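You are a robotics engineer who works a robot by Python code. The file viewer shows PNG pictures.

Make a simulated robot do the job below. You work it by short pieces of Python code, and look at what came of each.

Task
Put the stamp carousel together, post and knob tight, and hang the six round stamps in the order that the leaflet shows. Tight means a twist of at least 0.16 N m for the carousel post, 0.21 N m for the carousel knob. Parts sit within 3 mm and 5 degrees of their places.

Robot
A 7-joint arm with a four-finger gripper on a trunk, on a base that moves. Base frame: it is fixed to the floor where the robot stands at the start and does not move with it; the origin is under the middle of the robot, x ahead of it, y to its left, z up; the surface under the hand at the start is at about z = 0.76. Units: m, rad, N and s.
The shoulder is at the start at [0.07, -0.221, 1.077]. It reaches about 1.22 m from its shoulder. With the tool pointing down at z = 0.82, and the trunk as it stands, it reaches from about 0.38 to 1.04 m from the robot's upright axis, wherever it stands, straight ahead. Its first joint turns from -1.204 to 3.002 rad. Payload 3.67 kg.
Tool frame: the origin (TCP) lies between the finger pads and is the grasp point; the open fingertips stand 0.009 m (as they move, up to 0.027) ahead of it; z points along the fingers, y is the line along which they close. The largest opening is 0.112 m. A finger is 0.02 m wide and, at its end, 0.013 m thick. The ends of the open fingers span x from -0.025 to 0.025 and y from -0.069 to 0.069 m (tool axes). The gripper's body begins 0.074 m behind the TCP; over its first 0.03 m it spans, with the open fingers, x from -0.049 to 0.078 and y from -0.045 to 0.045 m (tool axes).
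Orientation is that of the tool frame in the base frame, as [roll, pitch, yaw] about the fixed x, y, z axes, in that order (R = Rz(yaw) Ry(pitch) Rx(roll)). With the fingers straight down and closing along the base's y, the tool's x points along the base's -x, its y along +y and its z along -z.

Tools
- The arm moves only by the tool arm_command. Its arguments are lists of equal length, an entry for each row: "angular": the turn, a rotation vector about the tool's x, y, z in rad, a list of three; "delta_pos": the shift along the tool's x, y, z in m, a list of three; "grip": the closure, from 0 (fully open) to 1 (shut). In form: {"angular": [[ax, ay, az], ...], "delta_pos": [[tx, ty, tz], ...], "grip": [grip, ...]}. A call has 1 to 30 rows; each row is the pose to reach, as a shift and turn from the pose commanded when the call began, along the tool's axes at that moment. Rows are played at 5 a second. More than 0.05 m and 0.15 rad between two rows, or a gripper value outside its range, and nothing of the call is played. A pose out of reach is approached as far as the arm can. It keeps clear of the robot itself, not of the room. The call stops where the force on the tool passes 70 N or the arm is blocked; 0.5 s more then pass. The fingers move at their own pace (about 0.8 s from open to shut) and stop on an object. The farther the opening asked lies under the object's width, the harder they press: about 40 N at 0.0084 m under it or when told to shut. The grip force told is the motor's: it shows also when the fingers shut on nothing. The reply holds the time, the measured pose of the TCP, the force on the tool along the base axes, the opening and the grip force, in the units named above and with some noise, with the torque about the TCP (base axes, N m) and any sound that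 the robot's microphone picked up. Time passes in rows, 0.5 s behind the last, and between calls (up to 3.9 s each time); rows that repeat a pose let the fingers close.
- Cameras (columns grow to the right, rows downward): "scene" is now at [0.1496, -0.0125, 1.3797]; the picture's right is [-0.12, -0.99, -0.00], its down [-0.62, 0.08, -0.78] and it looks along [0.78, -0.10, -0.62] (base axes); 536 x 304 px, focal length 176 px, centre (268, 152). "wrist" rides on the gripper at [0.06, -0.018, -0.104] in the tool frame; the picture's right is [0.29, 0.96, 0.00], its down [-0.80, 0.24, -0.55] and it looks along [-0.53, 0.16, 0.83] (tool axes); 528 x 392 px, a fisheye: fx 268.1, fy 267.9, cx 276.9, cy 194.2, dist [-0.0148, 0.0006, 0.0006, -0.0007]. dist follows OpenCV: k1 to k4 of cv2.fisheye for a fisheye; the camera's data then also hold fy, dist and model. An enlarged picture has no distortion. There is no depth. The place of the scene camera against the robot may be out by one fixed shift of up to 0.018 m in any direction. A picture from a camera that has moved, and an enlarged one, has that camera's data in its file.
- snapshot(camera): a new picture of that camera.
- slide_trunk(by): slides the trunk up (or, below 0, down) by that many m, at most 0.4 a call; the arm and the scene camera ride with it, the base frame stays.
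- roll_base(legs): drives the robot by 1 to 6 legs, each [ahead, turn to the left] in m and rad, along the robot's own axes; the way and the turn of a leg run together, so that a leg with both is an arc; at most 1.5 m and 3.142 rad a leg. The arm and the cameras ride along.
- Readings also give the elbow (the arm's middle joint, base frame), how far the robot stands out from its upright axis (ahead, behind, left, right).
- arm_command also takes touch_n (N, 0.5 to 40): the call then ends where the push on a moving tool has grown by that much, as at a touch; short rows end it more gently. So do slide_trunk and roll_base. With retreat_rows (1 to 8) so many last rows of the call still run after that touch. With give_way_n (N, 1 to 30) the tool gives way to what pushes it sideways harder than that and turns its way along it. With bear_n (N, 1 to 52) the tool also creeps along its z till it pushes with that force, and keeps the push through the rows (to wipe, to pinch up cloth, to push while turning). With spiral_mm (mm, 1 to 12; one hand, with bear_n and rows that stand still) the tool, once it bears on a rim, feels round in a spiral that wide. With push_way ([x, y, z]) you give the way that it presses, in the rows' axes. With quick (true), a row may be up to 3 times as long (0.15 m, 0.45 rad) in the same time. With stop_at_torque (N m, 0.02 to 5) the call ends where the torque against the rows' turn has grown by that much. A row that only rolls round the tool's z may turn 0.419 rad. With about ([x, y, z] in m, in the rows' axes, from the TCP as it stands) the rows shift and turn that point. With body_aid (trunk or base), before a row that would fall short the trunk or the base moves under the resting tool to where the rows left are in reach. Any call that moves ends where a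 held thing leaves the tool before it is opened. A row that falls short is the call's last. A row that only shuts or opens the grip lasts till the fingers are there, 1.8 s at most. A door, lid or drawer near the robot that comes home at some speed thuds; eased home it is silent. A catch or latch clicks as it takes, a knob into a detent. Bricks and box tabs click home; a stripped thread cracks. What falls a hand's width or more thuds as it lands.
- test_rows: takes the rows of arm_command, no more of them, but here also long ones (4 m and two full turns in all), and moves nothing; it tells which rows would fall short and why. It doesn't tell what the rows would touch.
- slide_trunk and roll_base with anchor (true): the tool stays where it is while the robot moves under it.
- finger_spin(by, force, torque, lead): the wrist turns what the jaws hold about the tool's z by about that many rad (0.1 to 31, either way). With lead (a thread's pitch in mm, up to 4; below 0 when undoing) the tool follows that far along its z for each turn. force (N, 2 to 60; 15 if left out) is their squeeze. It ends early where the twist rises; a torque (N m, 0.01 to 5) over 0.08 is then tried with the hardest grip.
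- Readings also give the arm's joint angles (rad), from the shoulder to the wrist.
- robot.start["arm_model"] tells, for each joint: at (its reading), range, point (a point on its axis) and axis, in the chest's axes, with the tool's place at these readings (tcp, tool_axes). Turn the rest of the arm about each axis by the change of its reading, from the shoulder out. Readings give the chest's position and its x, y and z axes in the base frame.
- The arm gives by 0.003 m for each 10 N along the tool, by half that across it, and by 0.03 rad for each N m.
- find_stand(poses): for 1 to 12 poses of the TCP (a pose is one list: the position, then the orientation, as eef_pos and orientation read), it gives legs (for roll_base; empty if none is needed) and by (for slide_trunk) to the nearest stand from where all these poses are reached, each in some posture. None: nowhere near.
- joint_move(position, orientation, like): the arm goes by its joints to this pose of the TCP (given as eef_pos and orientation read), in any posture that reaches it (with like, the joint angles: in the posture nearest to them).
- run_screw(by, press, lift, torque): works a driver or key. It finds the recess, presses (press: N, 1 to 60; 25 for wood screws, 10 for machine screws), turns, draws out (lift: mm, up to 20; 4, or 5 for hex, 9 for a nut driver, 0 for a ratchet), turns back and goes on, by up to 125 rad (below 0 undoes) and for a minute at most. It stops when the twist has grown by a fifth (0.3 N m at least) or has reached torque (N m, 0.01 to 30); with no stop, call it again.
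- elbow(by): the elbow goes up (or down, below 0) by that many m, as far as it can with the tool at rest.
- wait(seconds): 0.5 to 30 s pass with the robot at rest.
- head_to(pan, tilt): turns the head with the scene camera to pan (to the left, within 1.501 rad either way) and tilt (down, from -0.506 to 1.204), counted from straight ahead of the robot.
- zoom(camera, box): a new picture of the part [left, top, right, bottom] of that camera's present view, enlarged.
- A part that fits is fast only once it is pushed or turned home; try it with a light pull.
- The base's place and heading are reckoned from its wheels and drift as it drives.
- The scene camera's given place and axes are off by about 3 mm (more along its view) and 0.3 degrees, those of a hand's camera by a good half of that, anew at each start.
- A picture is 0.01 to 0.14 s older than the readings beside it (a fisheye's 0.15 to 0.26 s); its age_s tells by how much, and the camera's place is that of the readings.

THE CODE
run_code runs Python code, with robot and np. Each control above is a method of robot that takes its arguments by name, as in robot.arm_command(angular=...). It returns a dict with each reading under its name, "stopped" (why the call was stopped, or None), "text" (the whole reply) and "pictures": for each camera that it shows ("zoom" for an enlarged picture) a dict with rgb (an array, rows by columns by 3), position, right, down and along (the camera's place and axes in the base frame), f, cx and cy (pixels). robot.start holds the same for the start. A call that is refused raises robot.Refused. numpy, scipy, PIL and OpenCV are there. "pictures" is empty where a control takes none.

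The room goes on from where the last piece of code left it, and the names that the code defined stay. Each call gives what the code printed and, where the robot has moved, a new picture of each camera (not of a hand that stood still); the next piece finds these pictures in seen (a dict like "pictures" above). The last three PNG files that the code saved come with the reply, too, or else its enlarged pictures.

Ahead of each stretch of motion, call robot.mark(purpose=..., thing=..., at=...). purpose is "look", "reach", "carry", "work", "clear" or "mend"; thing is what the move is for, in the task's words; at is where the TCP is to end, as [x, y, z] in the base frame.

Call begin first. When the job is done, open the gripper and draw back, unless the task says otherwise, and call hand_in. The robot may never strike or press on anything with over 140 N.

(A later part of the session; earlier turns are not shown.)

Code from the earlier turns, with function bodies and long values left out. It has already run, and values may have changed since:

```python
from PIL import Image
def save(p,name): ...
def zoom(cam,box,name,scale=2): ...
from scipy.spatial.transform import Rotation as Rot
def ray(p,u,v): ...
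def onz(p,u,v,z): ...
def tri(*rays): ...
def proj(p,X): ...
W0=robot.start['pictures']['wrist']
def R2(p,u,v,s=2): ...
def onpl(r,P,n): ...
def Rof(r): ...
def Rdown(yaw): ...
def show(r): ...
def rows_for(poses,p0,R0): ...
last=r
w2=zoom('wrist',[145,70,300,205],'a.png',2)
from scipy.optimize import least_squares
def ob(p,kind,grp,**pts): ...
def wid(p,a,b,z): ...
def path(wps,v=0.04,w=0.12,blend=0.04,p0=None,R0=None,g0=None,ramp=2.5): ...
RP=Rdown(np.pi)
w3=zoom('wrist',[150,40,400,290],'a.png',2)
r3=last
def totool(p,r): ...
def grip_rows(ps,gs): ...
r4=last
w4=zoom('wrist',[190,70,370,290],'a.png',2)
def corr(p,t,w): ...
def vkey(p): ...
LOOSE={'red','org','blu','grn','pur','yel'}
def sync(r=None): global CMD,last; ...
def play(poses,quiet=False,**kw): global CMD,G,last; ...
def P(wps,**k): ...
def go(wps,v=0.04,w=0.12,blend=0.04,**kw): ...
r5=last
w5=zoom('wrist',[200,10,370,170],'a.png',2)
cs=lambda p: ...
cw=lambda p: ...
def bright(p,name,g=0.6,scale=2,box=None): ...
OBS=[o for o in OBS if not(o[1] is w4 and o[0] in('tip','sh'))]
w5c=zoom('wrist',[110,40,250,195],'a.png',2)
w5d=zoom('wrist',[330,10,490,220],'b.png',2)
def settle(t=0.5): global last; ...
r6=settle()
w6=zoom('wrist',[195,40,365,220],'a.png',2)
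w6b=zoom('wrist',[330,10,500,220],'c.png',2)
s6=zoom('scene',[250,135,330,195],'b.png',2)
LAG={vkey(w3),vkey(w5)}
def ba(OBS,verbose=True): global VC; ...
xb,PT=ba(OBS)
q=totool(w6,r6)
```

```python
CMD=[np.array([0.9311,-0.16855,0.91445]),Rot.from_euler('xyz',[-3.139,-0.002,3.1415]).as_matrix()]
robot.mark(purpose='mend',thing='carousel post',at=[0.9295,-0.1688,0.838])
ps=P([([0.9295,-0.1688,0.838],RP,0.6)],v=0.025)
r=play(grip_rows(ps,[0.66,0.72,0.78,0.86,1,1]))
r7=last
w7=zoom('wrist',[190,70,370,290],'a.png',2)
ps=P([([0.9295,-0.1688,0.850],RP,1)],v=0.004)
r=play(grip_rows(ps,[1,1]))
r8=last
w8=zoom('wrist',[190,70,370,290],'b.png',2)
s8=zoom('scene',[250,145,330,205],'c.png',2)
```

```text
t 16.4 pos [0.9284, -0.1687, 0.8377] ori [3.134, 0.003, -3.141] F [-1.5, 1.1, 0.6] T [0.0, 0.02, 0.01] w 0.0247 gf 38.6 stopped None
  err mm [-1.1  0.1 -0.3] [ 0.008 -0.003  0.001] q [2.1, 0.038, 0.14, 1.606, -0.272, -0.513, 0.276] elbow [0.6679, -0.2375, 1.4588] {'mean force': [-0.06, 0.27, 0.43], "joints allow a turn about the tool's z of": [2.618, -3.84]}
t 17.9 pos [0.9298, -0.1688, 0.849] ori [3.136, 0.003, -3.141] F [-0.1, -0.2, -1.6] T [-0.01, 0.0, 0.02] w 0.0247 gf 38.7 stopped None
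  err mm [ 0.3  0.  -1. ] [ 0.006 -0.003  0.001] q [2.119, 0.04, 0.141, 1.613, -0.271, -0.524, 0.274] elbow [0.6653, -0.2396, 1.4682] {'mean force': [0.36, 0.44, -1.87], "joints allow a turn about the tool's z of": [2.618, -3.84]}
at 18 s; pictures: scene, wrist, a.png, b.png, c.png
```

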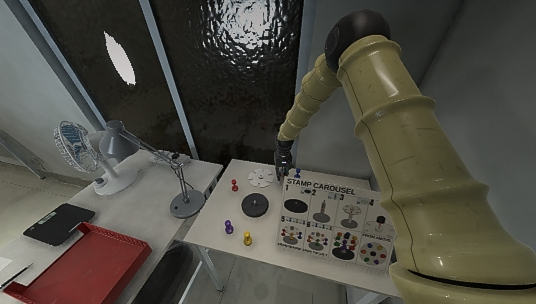

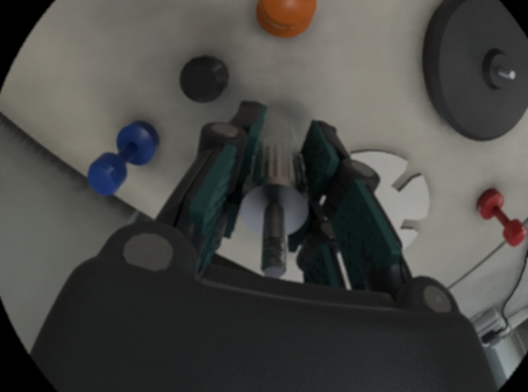

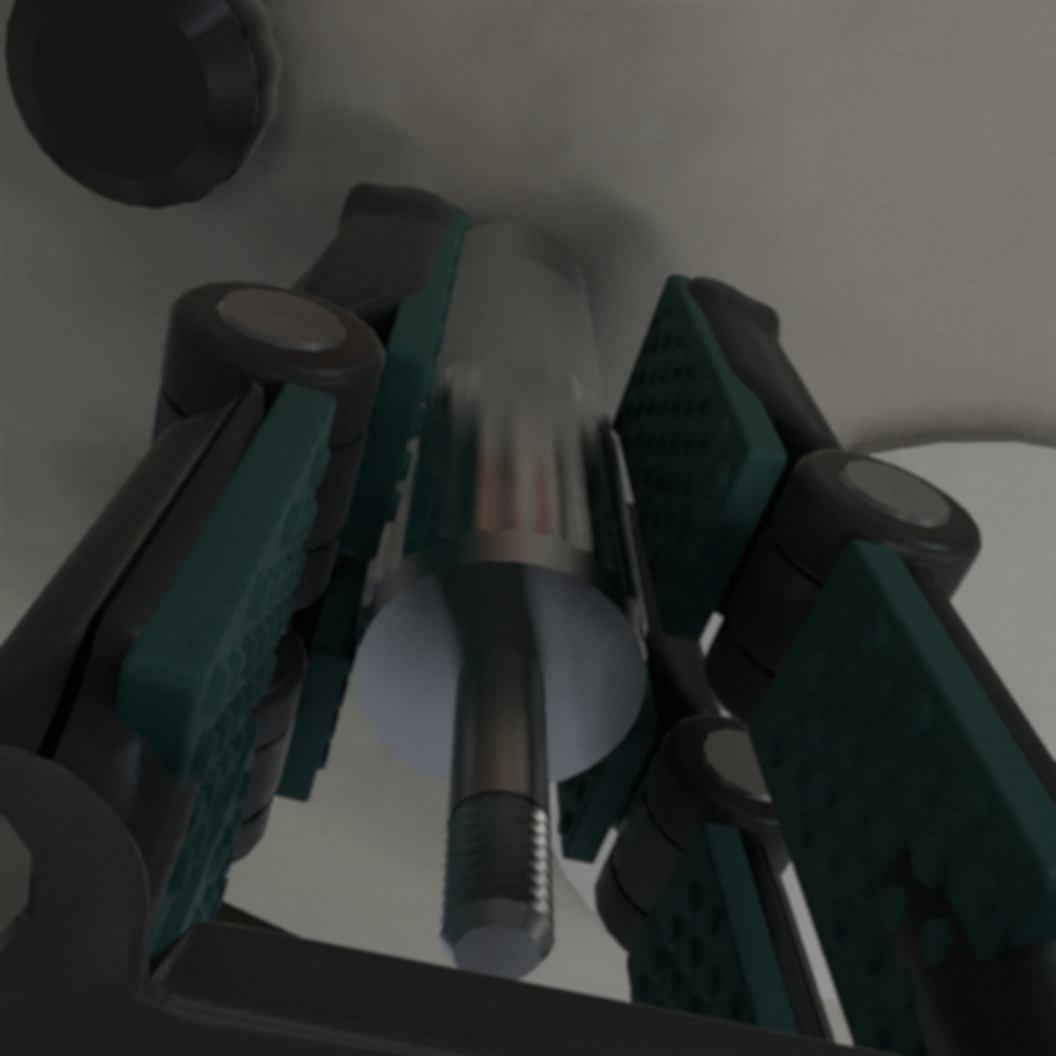

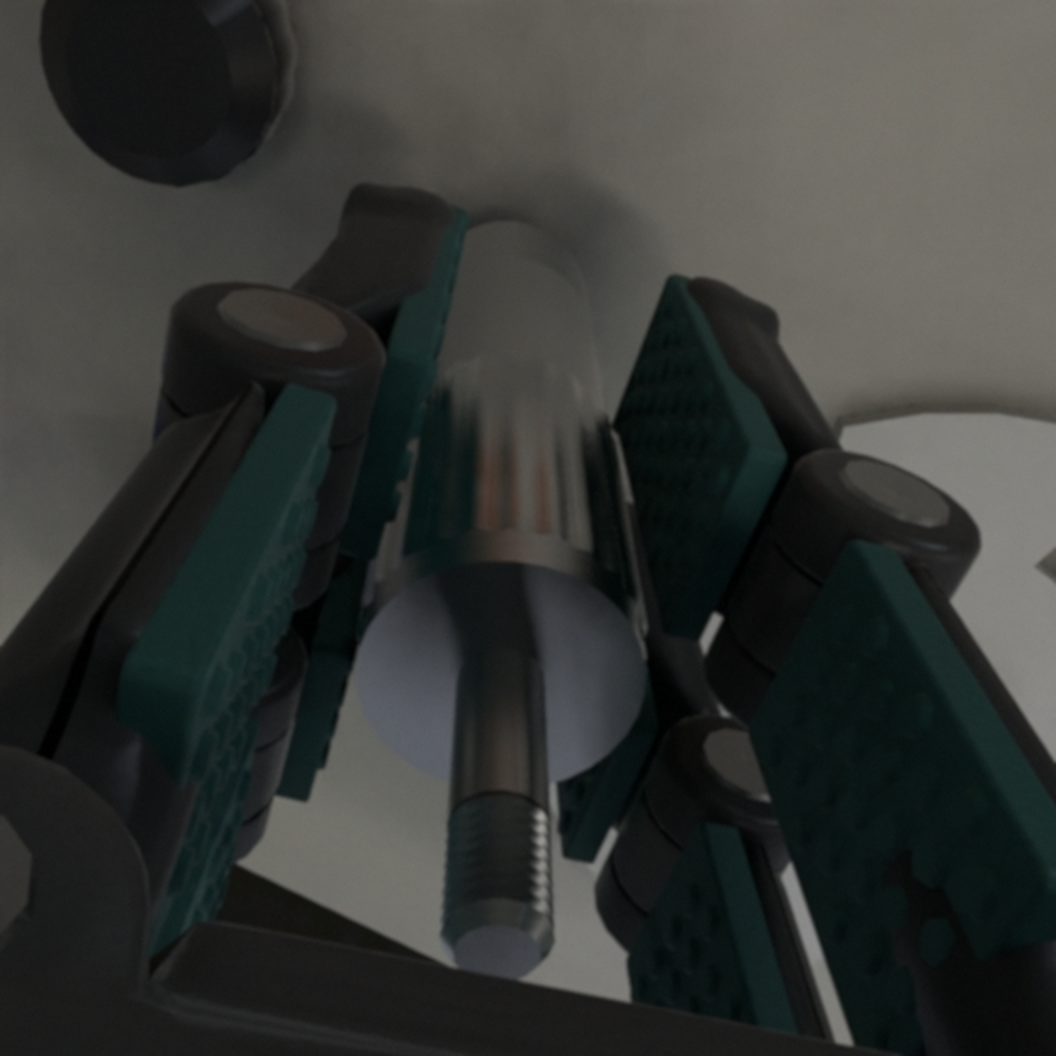

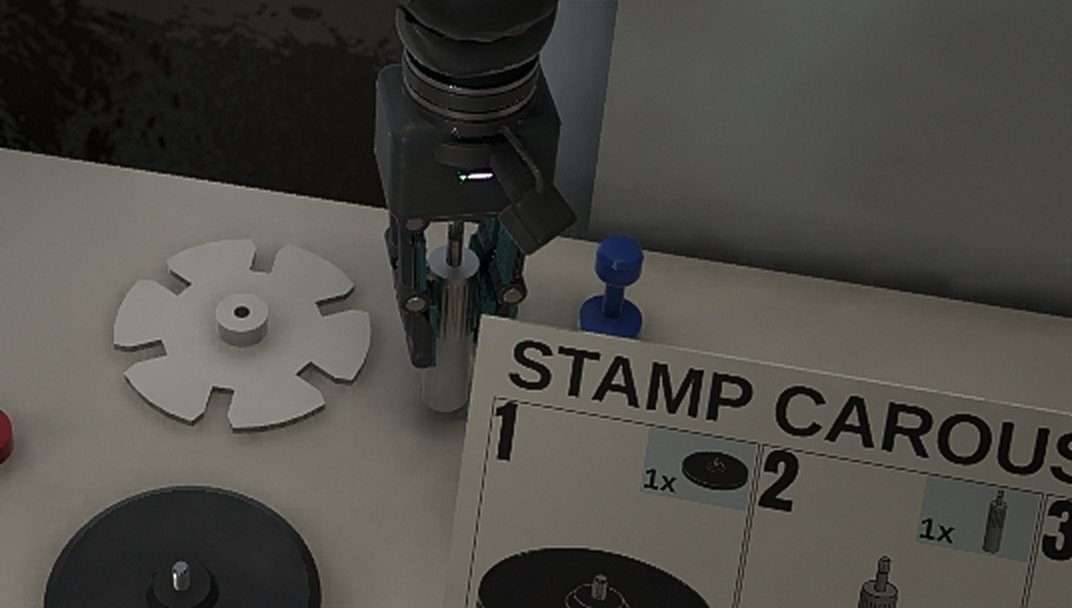

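```python
robot.mark(purpose='carry',thing='carousel post',at=[0.8145,-0.018,0.874])
ps=P([([0.9295,-0.1688,0.915],RP,1),([0.8150,-0.018,0.925],RP,1)],v=0.022,blend=0.05)
r=play(grip_rows(ps,[1,1]))
r9=last
w9=zoom('wrist',[215,15,355,155],'a.png',2)
w9b=zoom('wrist',[190,70,370,290],'c.png',2)
s9=zoom('scene',[215,165,305,225],'b.png',2)
```

```text
t 21.1 pos [0.8153, -0.0192, 0.9253] ori [3.133, -0.004, 3.141] F [0.5, -0.2, -1.6] T [0.02, 0.01, 0.01] w 0.0247 gf 38.8 stopped None
  err mm [ 0.3 -1.2  0.3] [ 0.009  0.004 -0.001] q [2.344, -0.168, 0.272, 1.874, -0.164, -0.464, 0.454] elbow [0.5921, -0.1236, 1.559] {'mean force': [0.13, -0.17, -1.46], "joints allow a turn about the tool's z of": [0.698, -4.189]}
at 21 s; pictures: scene, wrist, a.png, c.png, b.png
```

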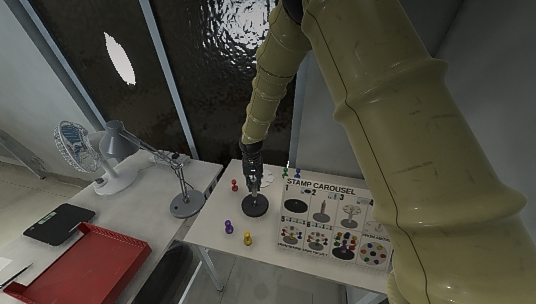

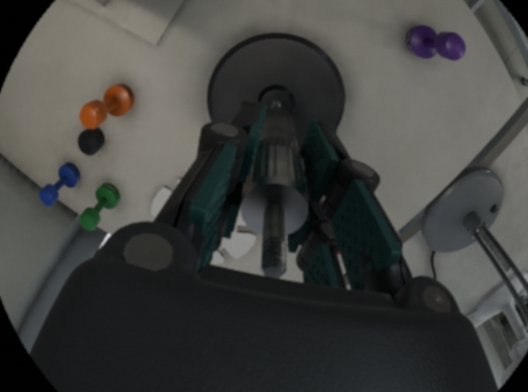

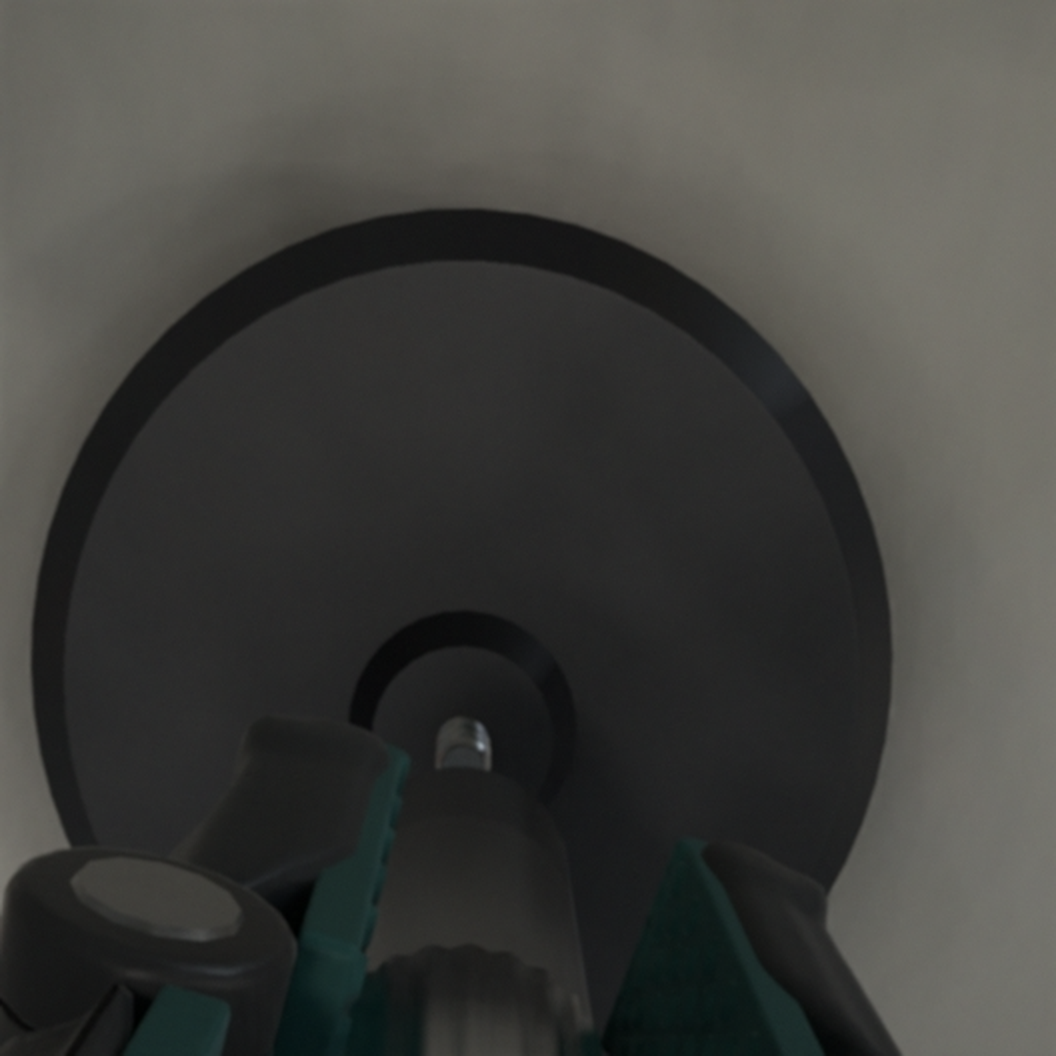

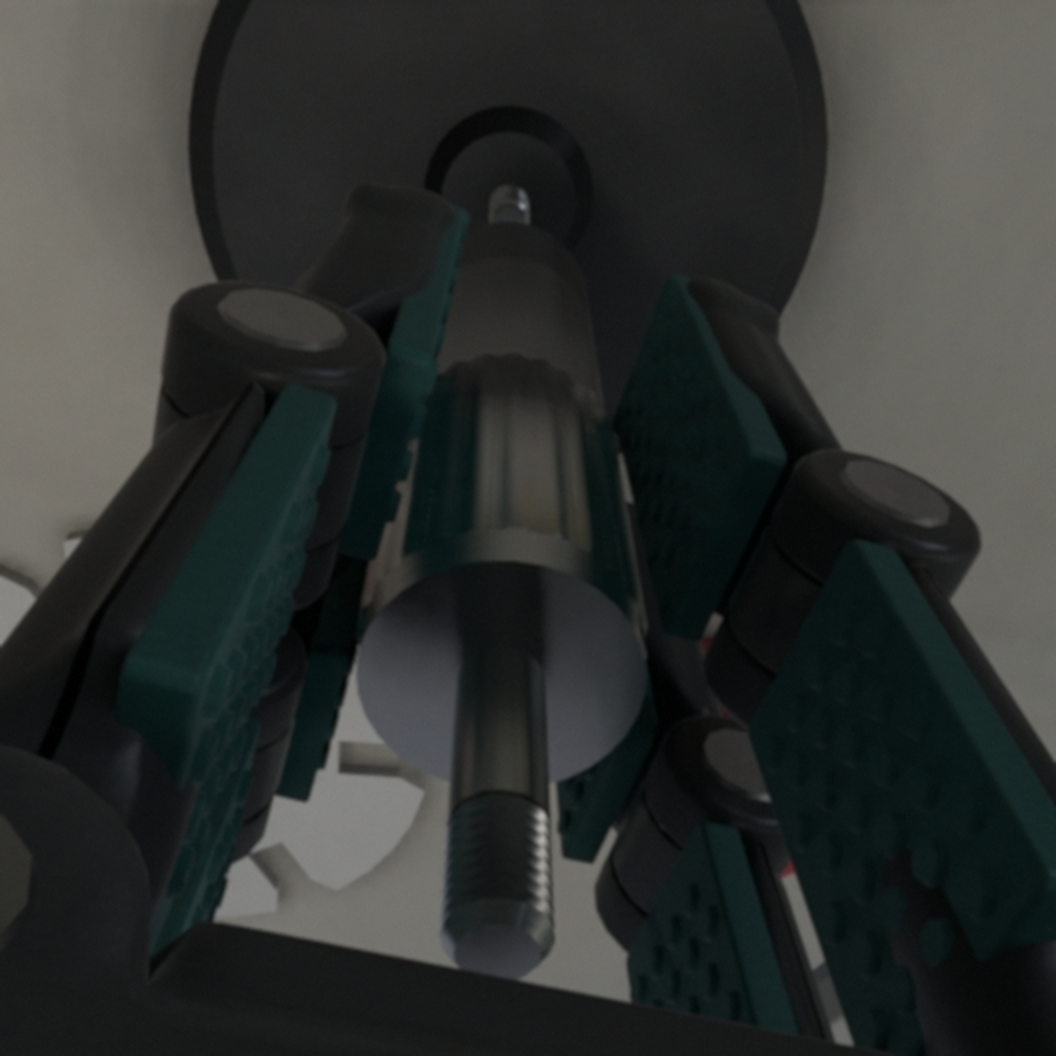

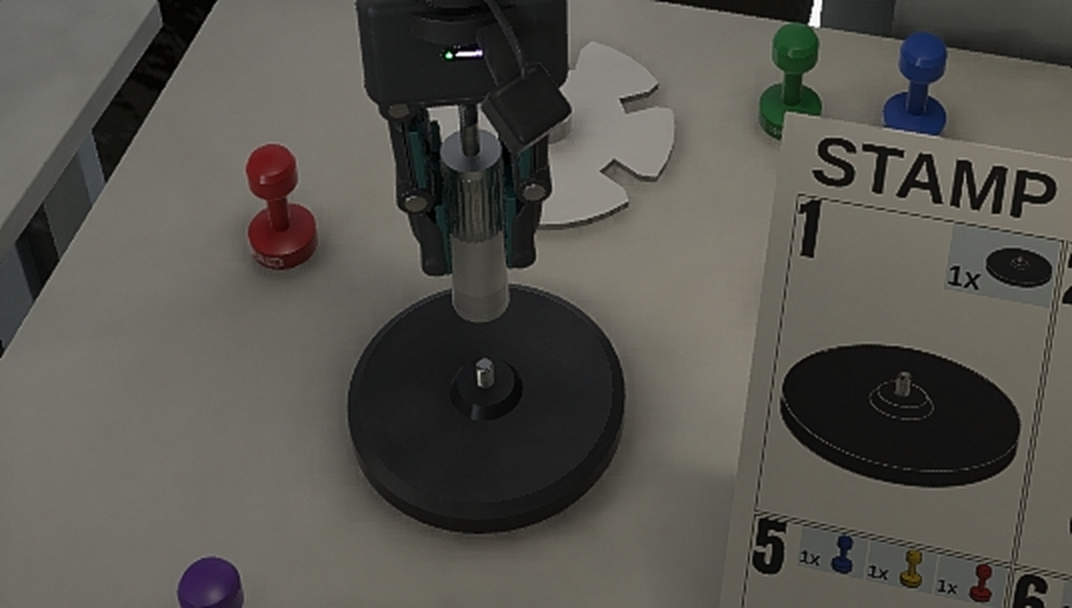

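```python
from PIL import ImageDraw
def circ(c,r,R=np.eye(3),n=72):
    a=np.linspace(0,2*np.pi,n+1); return np.array(c)+(R@np.stack([r*np.cos(a),r*np.sin(a),0*a])).T
def overlay(p,curves,name,g=0.65,scale=2,box=None):
    a=(255*(np.asarray(p['rgb'])/255.)**g).astype(np.uint8); im=Image.fromarray(a); im=im.resize((im.width*scale,im.height*scale),Image.LANCZOS); d=ImageDraw.Draw(im)
    for i,c in enumerate(curves):
        col=['red','lime','cyan','yellow','magenta'][i%5]
        for u,v in proj(p,c)*scale: d.ellipse([u-1,v-1,u+1,v+1],fill=col)
    if box: im=im.crop(box)
    im.save(name)
def fitcirc(p,pts,z,r=None):
    X=np.array([onz(p,u/2,v/2,z) for u,v in pts])[:,:2]
    if r is None:
        s=least_squares(lambda x:np.linalg.norm(X-x[:2],axis=1)-x[2],np.r_[X.mean(0),0.01]); return s.x
    return least_squares(lambda x:np.linalg.norm(X-x[:2],axis=1)-r,X.mean(0)+0.005*np.array(p['along'])[:2]).x
W=cw(w9)
print('stud',onz(W,463/2,768/2,0.7962),'boss top',fitcirc(W,[(372,727),(400,670),(462,646),(520,667),(550,730)],0.7825),'base',fitcirc(W,[(64,660),(96,845),(180,380),(462,260),(740,380),(856,620)],0.776))
zb=0.9253-0.078
print('post bottom',fitcirc(W,[(410,780),(437,770),(470,768),(500,774),(535,797),(556,825)],zb), fitcirc(W,[(410,780),(437,770),(470,768),(500,774),(535,797),(556,825)],zb,0.0125))
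Wb=cw(w9b)
print('shoulder',fitcirc(Wb,[(358,675),(400,600),(502,565),(600,595),(647,680),(590,770),(420,772)],zb+0.1))
print('tip',onz(Wb,498/2,953/2,zb+0.129))
S=cs(s9)
print('scene stud',onz(S,484/2,364/2,0.7962),'post bot',fitcirc(S,[(452,297),(460,314),(481,322),(502,314),(509,297)],zb),'sh',fitcirc(S,[(441,151),(471,175),(501,152),(452,169),(492,168)],zb+0.1))
overlay(W,[circ([0.8143,-0.0182,0.7962],0.003),circ([0.8143,-0.0182,0.7825],0.014),circ([0.8153,-0.0185,zb],0.0125)],'a.png',scale=4,box=(600,1100,1400,1900))
```

```text
stud [ 0.8152 -0.0181  0.7962] boss top [ 0.8148 -0.0185  0.0138] base [ 0.8155 -0.0182  0.0625]
post bottom [ 0.8141 -0.0187  0.0126] [ 0.814  -0.0187]
shoulder [ 0.8153 -0.0189  0.0128]
tip [ 0.8159 -0.019   0.9763]
scene stud [ 0.8144 -0.0181  0.7962] post bot [ 0.8134 -0.0191  0.0133] sh [ 0.8129 -0.0199  0.013 ]
at 21 s; pictures: a.png
```

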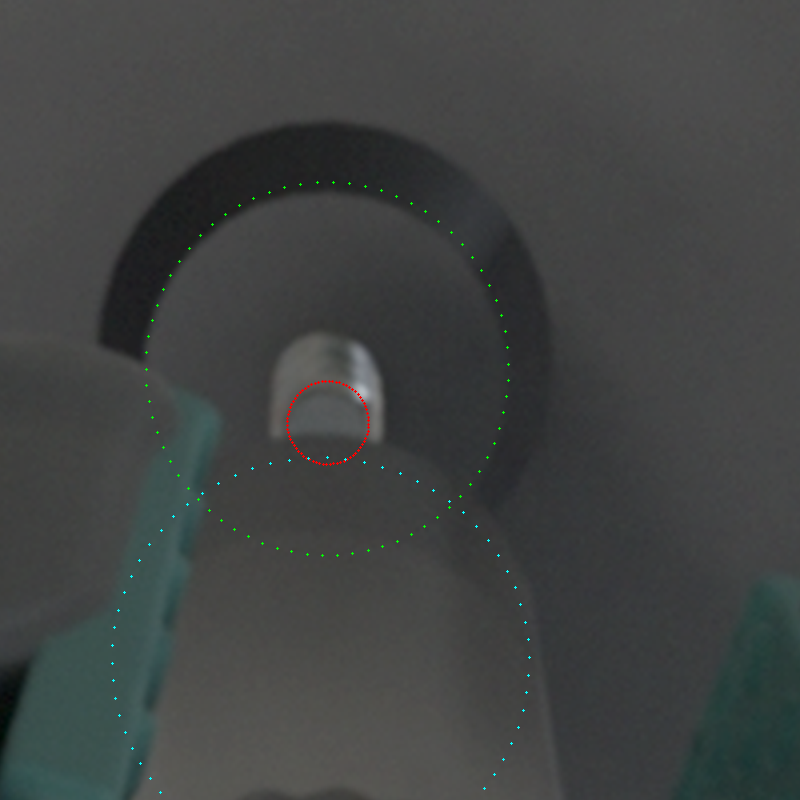

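```python
CMD=[np.array([0.8152,-0.0187,0.9251]),Rot.from_rotvec([0.006,0,0]).as_matrix()@RP]
C=np.array([0.8160,-0.0176])
r=go([([*C,0.880],RP,1)],v=0.02)
r=go([([*C,0.862],RP,1)],v=0.0018,touch_n=3)
s10=zoom('scene',[230,180,280,222],'b.png',2)
w10=zoom('wrist',[190,70,370,290],'c.png',2)
```

```text
t 22.4 pos [0.8158, -0.0173, 0.8798] ori [-3.141, 0.003, -3.14] F [0.0, -0.3, -1.4] T [-0.01, 0.02, 0.0] w 0.0247 gf 39.4 stopped None
  err mm [-0.2  0.3 -0.2] [-0.001 -0.003  0.002] q [2.272, -0.202, 0.246, 1.855, -0.166, -0.405, 0.463] elbow [0.6127, -0.1096, 1.5274] {"joints allow a turn about the tool's z of": [0.698, -4.189]}
t 24.9 pos [0.8153, -0.0171, 0.8676] ori [3.141, 0.001, -3.14] F [-1.2, 0.7, -2.6] T [0.05, 0.0, 0.04] w 0.0236 gf 36.8 stopped stopped in row 10: the force on the tool changed by as much as was asked; the commanded pose now lies on the row's line, as far along as the tool got
  err mm [-0.7  0.5  5.6] [ 0.001 -0.001  0.002] q [2.251, -0.206, 0.241, 1.85, -0.166, -0.387, 0.463] elbow [0.6194, -0.1071, 1.5202] {"joints allow a turn about the tool's z of": [0.698, -4.189], 'stopped in row 10': "the force on the tool changed by as much as was asked; the commanded pose now lies on the row's line, as far along as the tool got"}
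at 25 s; pictures: scene, wrist, b.png, c.png
```

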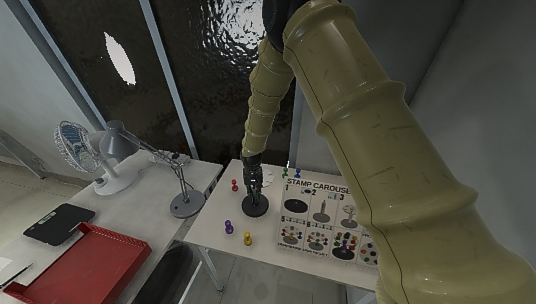

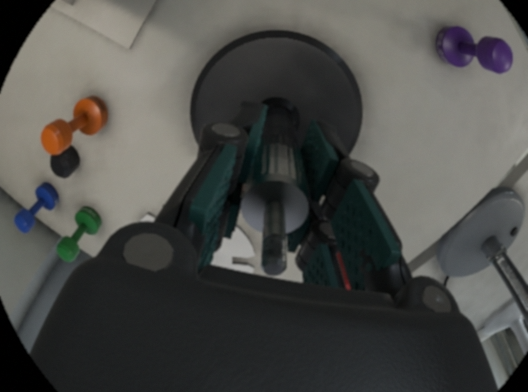

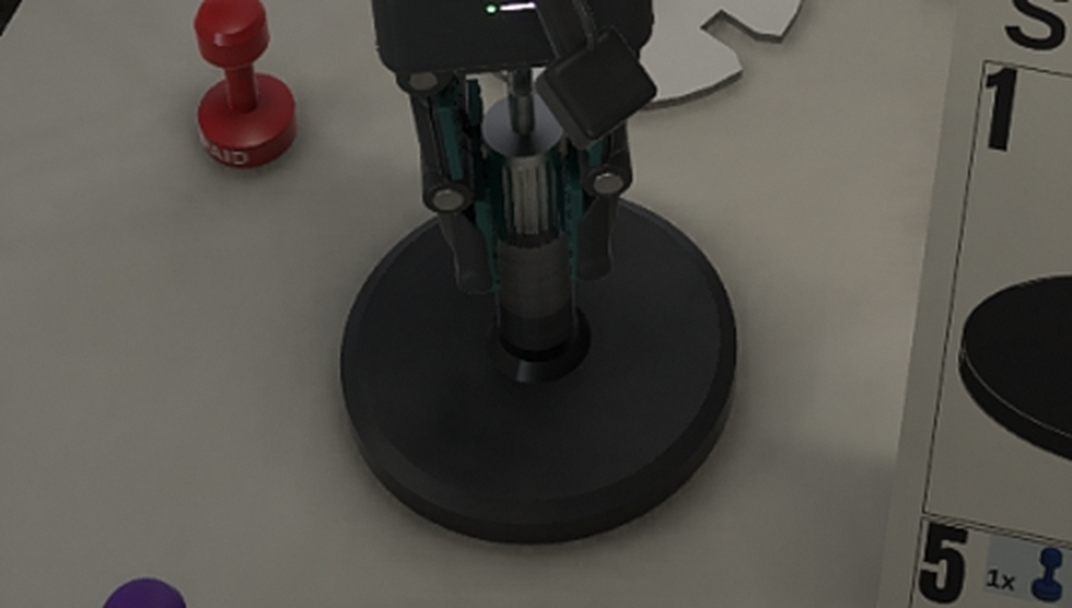

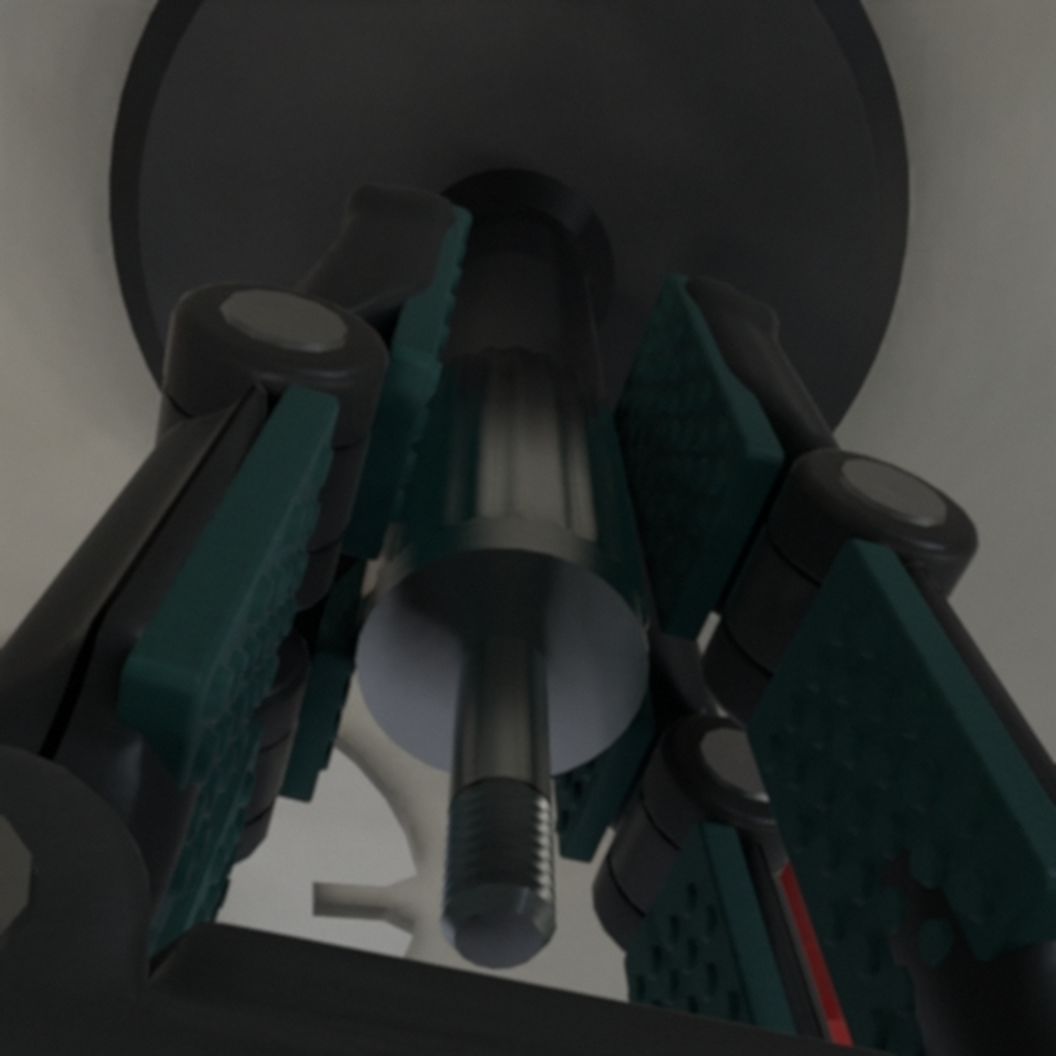

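```python
CMD=[np.array([*C,0.8676]),RP]
robot.mark(purpose='work',thing='carousel post',at=[0.8158,-0.0175,0.861])
r=play([(CMD[0],RP,1)]*5,bear_n=4)
print(r['text'])
s10=zoom('scene',[230,180,280,222],'b.png',2); bright(s10,'b.png',0.5,4,(160,30,380,280))
w10=zoom('wrist',[190,70,370,290],'c.png',2); bright(w10,'c.png',0.55)
r10=last
```

```text
t 26.0 pos [0.8153, -0.0171, 0.8676] ori [3.141, 0.001, -3.14] F [-3.6, 0.7, 3.1] T [0.06, 0.03, 0.06] w 0.0236 gf 36.8 stopped None
  err mm [-0.7  0.5  0. ] [ 0.001 -0.001  0.002] q [2.25, -0.206, 0.239, 1.848, -0.166, -0.391, 0.461] elbow [0.6181, -0.1084, 1.5177] {'mean force': [-3.66, 0.92, 2.25], "joints allow a turn about the tool's z of": [0.698, -4.189]}
time_s: 26.0
eef_pos: [0.8153, -0.0171, 0.8676]
orientation: [3.141, 0.001, -3.14]
wrist_force: [-3.6, 0.7, 3.1]
mean force: [-3.66, 0.92, 2.25]
wrist_torque: [0.06, 0.03, 0.06]
grip_width: 0.0236
grasp_force: 36.8
joint angles: [2.25, -0.206, 0.239, 1.848, -0.166, -0.391, 0.461]
elbow: [0.6181, -0.1084, 1.5177]
joints allow a turn about the tool's z of: [0.698, -4.189]
trunk travel left (down, up): [-0.676, 0.164]
robot x, y, heading: [0.1311, 0.0027, -0.002]
stands out: [0.751, 0.28, 0.3, 0.301]
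chest position: [0.1317, 0.0005, 1.2273]
chest axes: [[1.0, -0.0013, 0.0002], [0.0013, 1.0, 0.0001], [-0.0002, -0.0001, 1.0]]
head pan, tilt: [-0.122, 0.67]
at 26 s; pictures: scene, wrist, b.png, c.png
```

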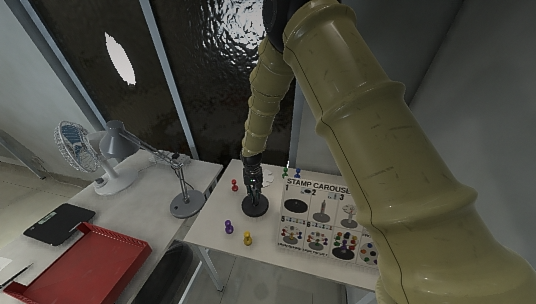

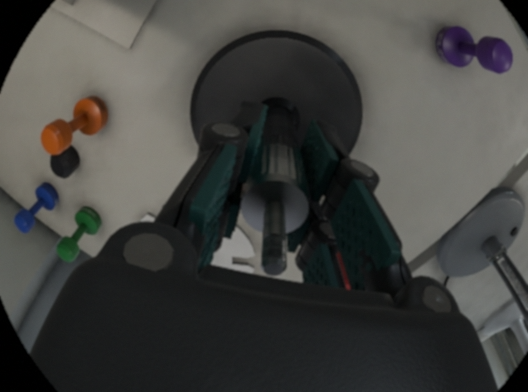

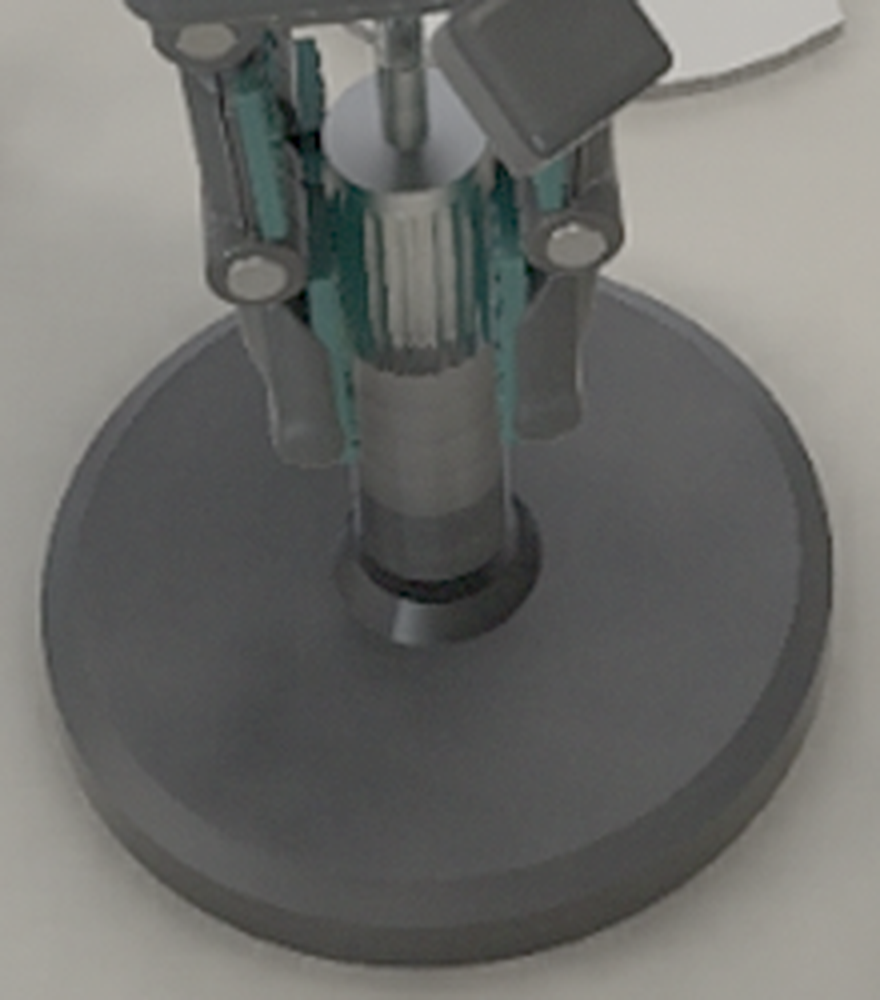

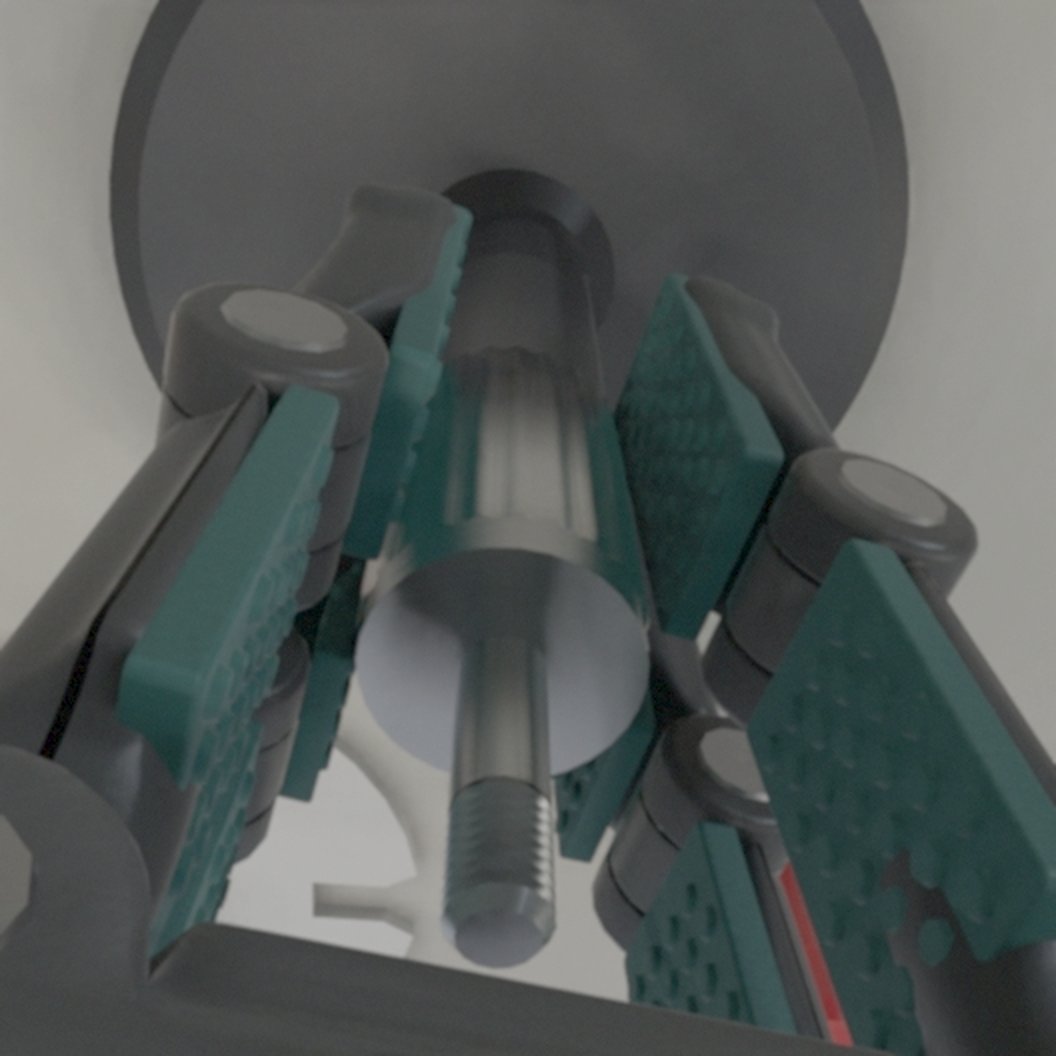

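```python
CMD=[np.array([*C,0.8670]),RP]
C=np.array([0.8151,-0.0175])
r=go([([*C,0.8670],Rdown(np.pi-0.55),1)],w=0.2,bear_n=4)
r=robot.finger_spin(by=9,force=20,torque=0.25,lead=1.25); sync(r); print(r['text'])
s11=zoom('scene',[230,180,280,222],'b.png',2); bright(s11,'b.png',0.5,4,(160,30,380,280))
w11=zoom('wrist',[190,70,370,290],'c.png',2); bright(w11,'c.png',0.55)
r11=last
```

```text
t 27.4 pos [0.8155, -0.0169, 0.8674] ori [-3.141, 0.001, 2.593] F [-1.8, 1.1, 2.7] T [-0.01, 0.01, 0.05] w 0.0236 gf 36.7 stopped None
  err mm [0.4 0.6 0.4] [-0.001 -0.001  0.001] q [2.265, -0.281, 0.18, 1.848, 0.089, -0.387, 0.794] elbow [0.6067, -0.0707, 1.5191] {"joints allow a turn about the tool's z of": [0.175, -4.887]}
time_s: 52.8
eef_pos: [0.8151, -0.0175, 0.8644]
orientation: [3.134, -0.001, 3.006]
wrist_force: [-0.4, 0.1, 0.8]
mean force: [-0.1, -0.1, -0.32]
wrist_torque: [0.0, -0.02, 0.02]
grip_width: 0.037
grasp_force: 0.1
joint angles: [2.253, -0.234, 0.213, 1.848, -0.037, -0.382, 0.485]
elbow: [0.6183, -0.0929, 1.5196]
trunk travel left (down, up): [-0.676, 0.164]
robot x, y, heading: [0.1311, 0.0027, -0.002]
stands out: [0.749, 0.28, 0.3, 0.302]
chest position: [0.132, 0.001, 1.2273]
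chest axes: [[1.0, -0.0012, 0.0], [0.0012, 1.0, -0.0004], [0.0, 0.0004, 1.0]]
head pan, tilt: [-0.122, 0.67]
fingers rolled: 9.006
strokes: 4
at 53 s; pictures: scene, wrist, b.png, c.png
```

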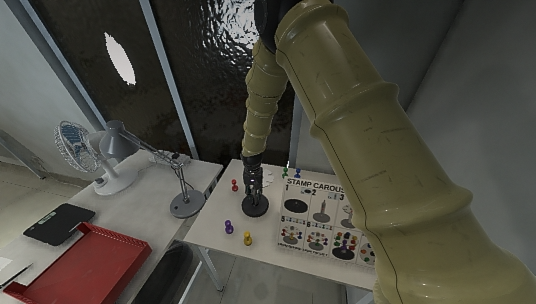

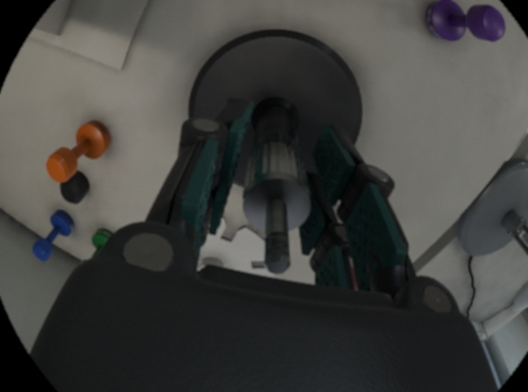

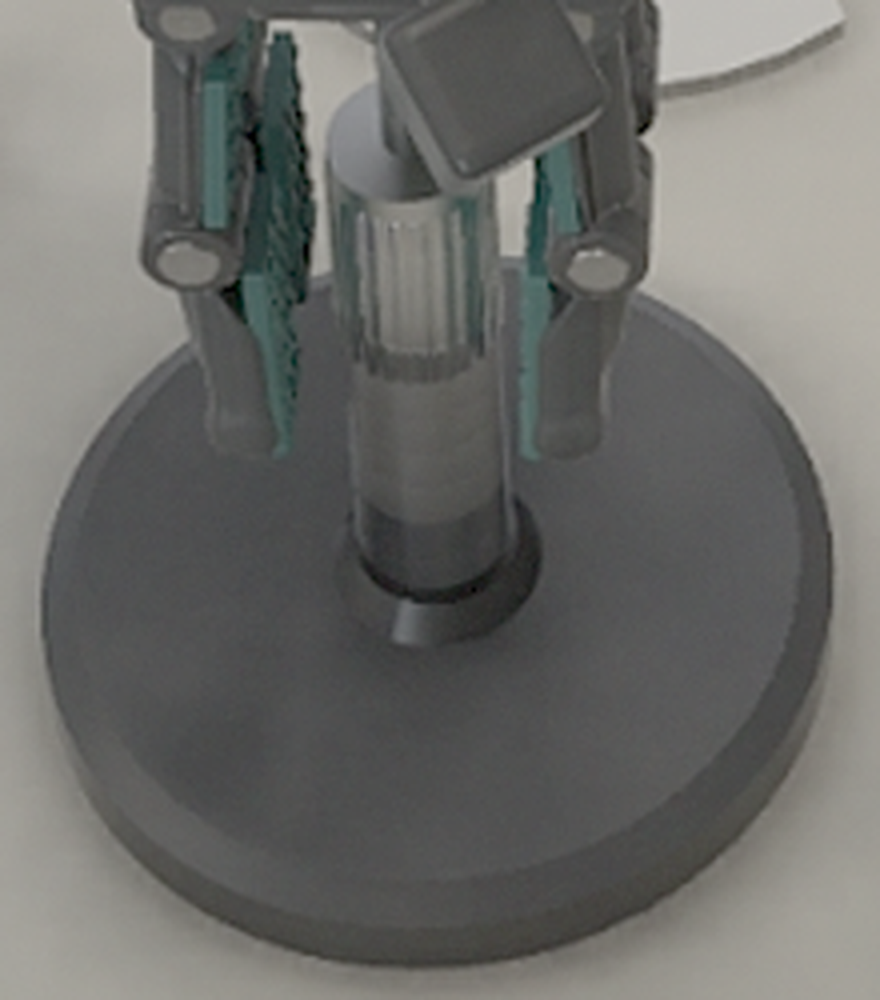

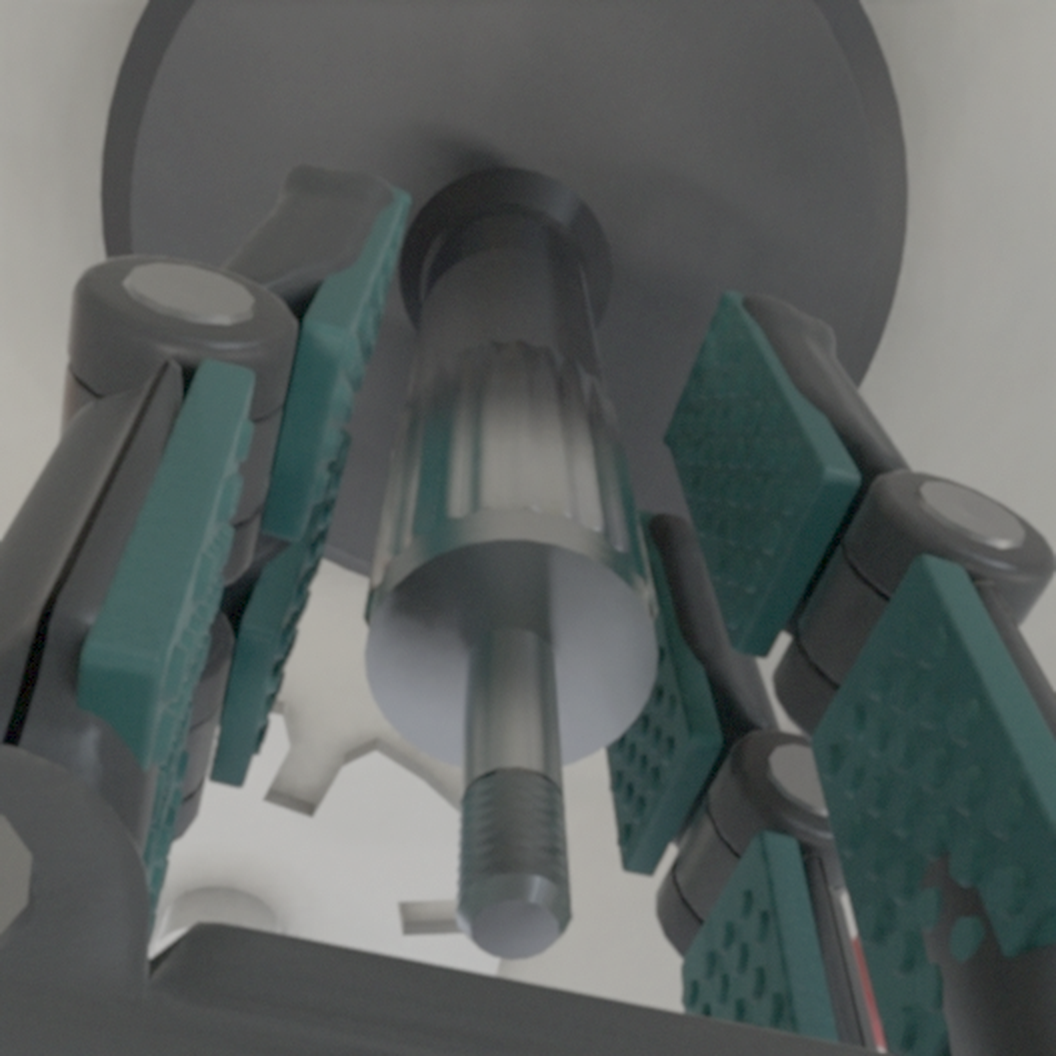

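```python
G=1-0.037/0.112
# fixed camera model in the tool frame (mean of readings, checked on the fingertips)
qs=[totool(p,r) for p,r in [(W0,robot.start),(w3,r3),(w4,r4),(w5,r5),(w6,r6),(w7,r7),(w8,r8),(w9,r9),(w10,r10),(w11,r11)]]
QP=np.mean([q['position'] for q in qs],0); QA=Rot.from_matrix([np.array([q['right'],q['down'],q['along']]).T for q in qs]).mean().as_matrix()
print(QP,np.std([q['position'] for q in qs],0),QA.T)
def T(p,c=True):
    q=dict(p);q['position']=QP;q['right'],q['down'],q['along']=QA.T
    return cw(q) if c else q
for c in (False,True):
    q=T(w6,c)
    print([onz(q,u/2,v/2,0.028) for u,v in [(317,424),(821,578),(748,748),(711,829),(650,968)]])
    q=T(w11,c)
    print('base',fitcirc(q,[(101,180),(103,250),(128,0),(870,0),(907,190),(862,383),(345,563)],0.8644-0.772),'boss',fitcirc(q,[(400,265),(430,197),(505,168),(580,195),(611,265),(598,320)],0.8644-0.776))
    print('sh',fitcirc(q,[(366,655),(410,577),(511,541),(612,573),(657,655),(610,743),(420,748)],0.8644-0.8868))
    q=T(w10,c);print('sh r10',fitcirc(q,[(358,662),(400,587),(503,549),(603,580),(648,662),(600,752),(410,752)],0.8676-0.8888))
```

```text
[ 0.0595 -0.0181 -0.1036] [0.0014 0.0009 0.0006] [[ 0.2887  0.9574  0.0008]
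 [-0.7973  0.2409 -0.5534]
 [-0.53    0.1591  0.8329]]
[array([ 0.0243, -0.0264,  0.028 ]), array([0.0243, 0.0252, 0.028 ]), array([0.0046, 0.0255, 0.028 ]), array([-0.0059,  0.0254,  0.028 ]), array([-0.0259,  0.0254,  0.028 ])]
base [ 0.002  -0.0024  0.0683] boss [ 0.0007 -0.0016  0.0177]
sh [ 0.0016 -0.0007  0.0127]
sh r10 [-0.0002 -0.0009  0.0129]
[array([ 0.0242, -0.0268,  0.028 ]), array([0.0242, 0.0249, 0.028 ]), array([0.0045, 0.0251, 0.028 ]), array([-0.006 ,  0.0249,  0.028 ]), array([-0.026,  0.025,  0.028])]
base [ 0.0019 -0.0031  0.0683] boss [ 0.0006 -0.0022  0.0177]
sh [ 0.0015 -0.0009  0.0127]
sh r10 [-0.0003 -0.0011  0.0129]
at 53 s; pictures: none, as the robot has not moved
```

```python
QP=QP+np.array([0.0007,0.0006,0])
def camtcp(p):
    A=np.array([p['right'],p['down'],p['along']]).T; R=A@QA.T
    return np.array(p['position'])-R@QP,Rot.from_matrix(R).as_euler('xyz')
for p,r in [(w4,r4),(w6,r6),(w7,r7),(w8,r8),(w9,r9),(w10,r10),(w11,r11)]:
    print(r['eef_pos'],r['orientation'],camtcp(p))
print('boss',fitcirc(w11,[(400,265),(430,197),(505,168),(580,195),(611,265),(598,320)],0.776),'sh',fitcirc(w11,[(366,655),(410,577),(511,541),(612,573),(657,655),(610,743),(420,748)],0.8868))
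print('base r11',fitcirc(w11,[(101,180),(103,250),(128,0),(870,0),(907,190),(862,383),(345,563)],0.772))
print('base r10',fitcirc(w10,[(109,180),(160,392),(140,0),(875,0),(909,190),(836,443)],0.772),fitcirc(T(w10,0),[(109,180),(160,392),(140,0),(875,0),(909,190),(836,443)],0.8676-0.772))
```

```text
[0.9299, -0.1671, 0.843] [-3.139, -0.004, 3.14] (array([ 0.9301, -0.167 ,  0.8425]), array([-3.1403, -0.0052, -3.1408]))
[0.931, -0.1685, 0.9145] [-3.139, -0.001, 3.141] (array([ 0.9305, -0.1693,  0.9137]), array([-3.1409,  0.0008, -3.1413]))
[0.9284, -0.1687, 0.8377] [3.134, 0.003, -3.141] (array([ 0.9307, -0.1688,  0.8378]), array([ 3.1331,  0.0036, -3.1413]))
[0.9298, -0.1688, 0.849] [3.136, 0.003, -3.141] (array([ 0.9308, -0.1705,  0.8494]), array([ 3.1348,  0.0026, -3.1408]))
[0.8153, -0.0192, 0.9253] [3.133, -0.004, 3.141] (array([ 0.8151, -0.0183,  0.9248]), array([ 3.1337, -0.0022, -3.1406]))
[0.8153, -0.0171, 0.8676] [3.141, 0.001, -3.14] (array([ 0.8164, -0.0174,  0.8673]), array([-3.1396,  0.0023,  3.1408]))
[0.8151, -0.0175, 0.8644] [3.134, -0.001, 3.006] (array([ 0.8154, -0.0191,  0.8653]), array([ 3.1345, -0.0019,  3.0041]))
boss [ 0.8141 -0.0192  0.0178] sh [ 0.8137 -0.019   0.0128]
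base r11 [ 0.8126 -0.0196  0.0686]
base r10 [ 0.8155 -0.0177  0.0693] [0.0011 0.     0.0694]
at 53 s; pictures: none, as the robot has not moved
```

```python
def rel(d=(0,0,0),rz=0):
    return CMD[0]+CMD[1]@np.array(d,float), CMD[1]@Rot.from_rotvec([0,0,rz]).as_matrix()
r=play([(*rel((0.0016,0,0)),G)])
r=robot.finger_spin(by=31,force=20,torque=0.25,lead=1.25); sync(r); print(r['text']); G=1-r['grip_width']/0.112
s12=zoom('scene',[230,180,280,222],'b.png',2); bright(s12,'b.png',0.5,4,(160,30,380,280))
w12=zoom('wrist',[190,70,370,290],'c.png',2); bright(w12,'c.png',0.55)
r12=last
```

```text
t 53.3 pos [0.815, -0.0175, 0.865] ori [3.134, -0.001, 3.006] F [-0.4, 0.3, -0.3] T [0.02, 0.0, 0.03] w 0.037 gf 0.1 stopped None
  err mm [ 1.5 -0.2  0.6] [0. 0. 0.] q [2.255, -0.236, 0.213, 1.852, -0.037, -0.38, 0.485] elbow [0.6123, -0.0949, 1.5204] {"joints allow a turn about the tool's z of": [0.524, -4.363]}
time_s: 97.2
eef_pos: [0.8163, -0.0181, 0.8617]
orientation: [3.133, 0.013, -2.134]
wrist_force: [-0.3, -0.9, 0.0]
mean force: [-0.49, -0.11, 0.21]
wrist_torque: [-0.03, 0.02, -0.02]
grip_width: 0.037
grasp_force: 0.0
joint angles: [2.21, -0.087, 0.328, 1.847, -0.496, -0.419, -0.281]
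elbow: [0.6374, -0.1636, 1.5093]
trunk travel left (down, up): [-0.676, 0.164]
robot x, y, heading: [0.1311, 0.0027, -0.002]
stands out: [0.754, 0.28, 0.3, 0.3]
chest position: [0.1322, 0.0004, 1.2269]
chest axes: [[1.0, -0.0013, -0.0002], [0.0013, 1.0, 0.0002], [0.0002, -0.0002, 1.0]]
head pan, tilt: [-0.122, 0.67]
fingers rolled: 15.551
strokes: 7
stopped: the twist at the wrist rose to the torque asked for
at 97 s; pictures: scene, wrist, b.png, c.png
```

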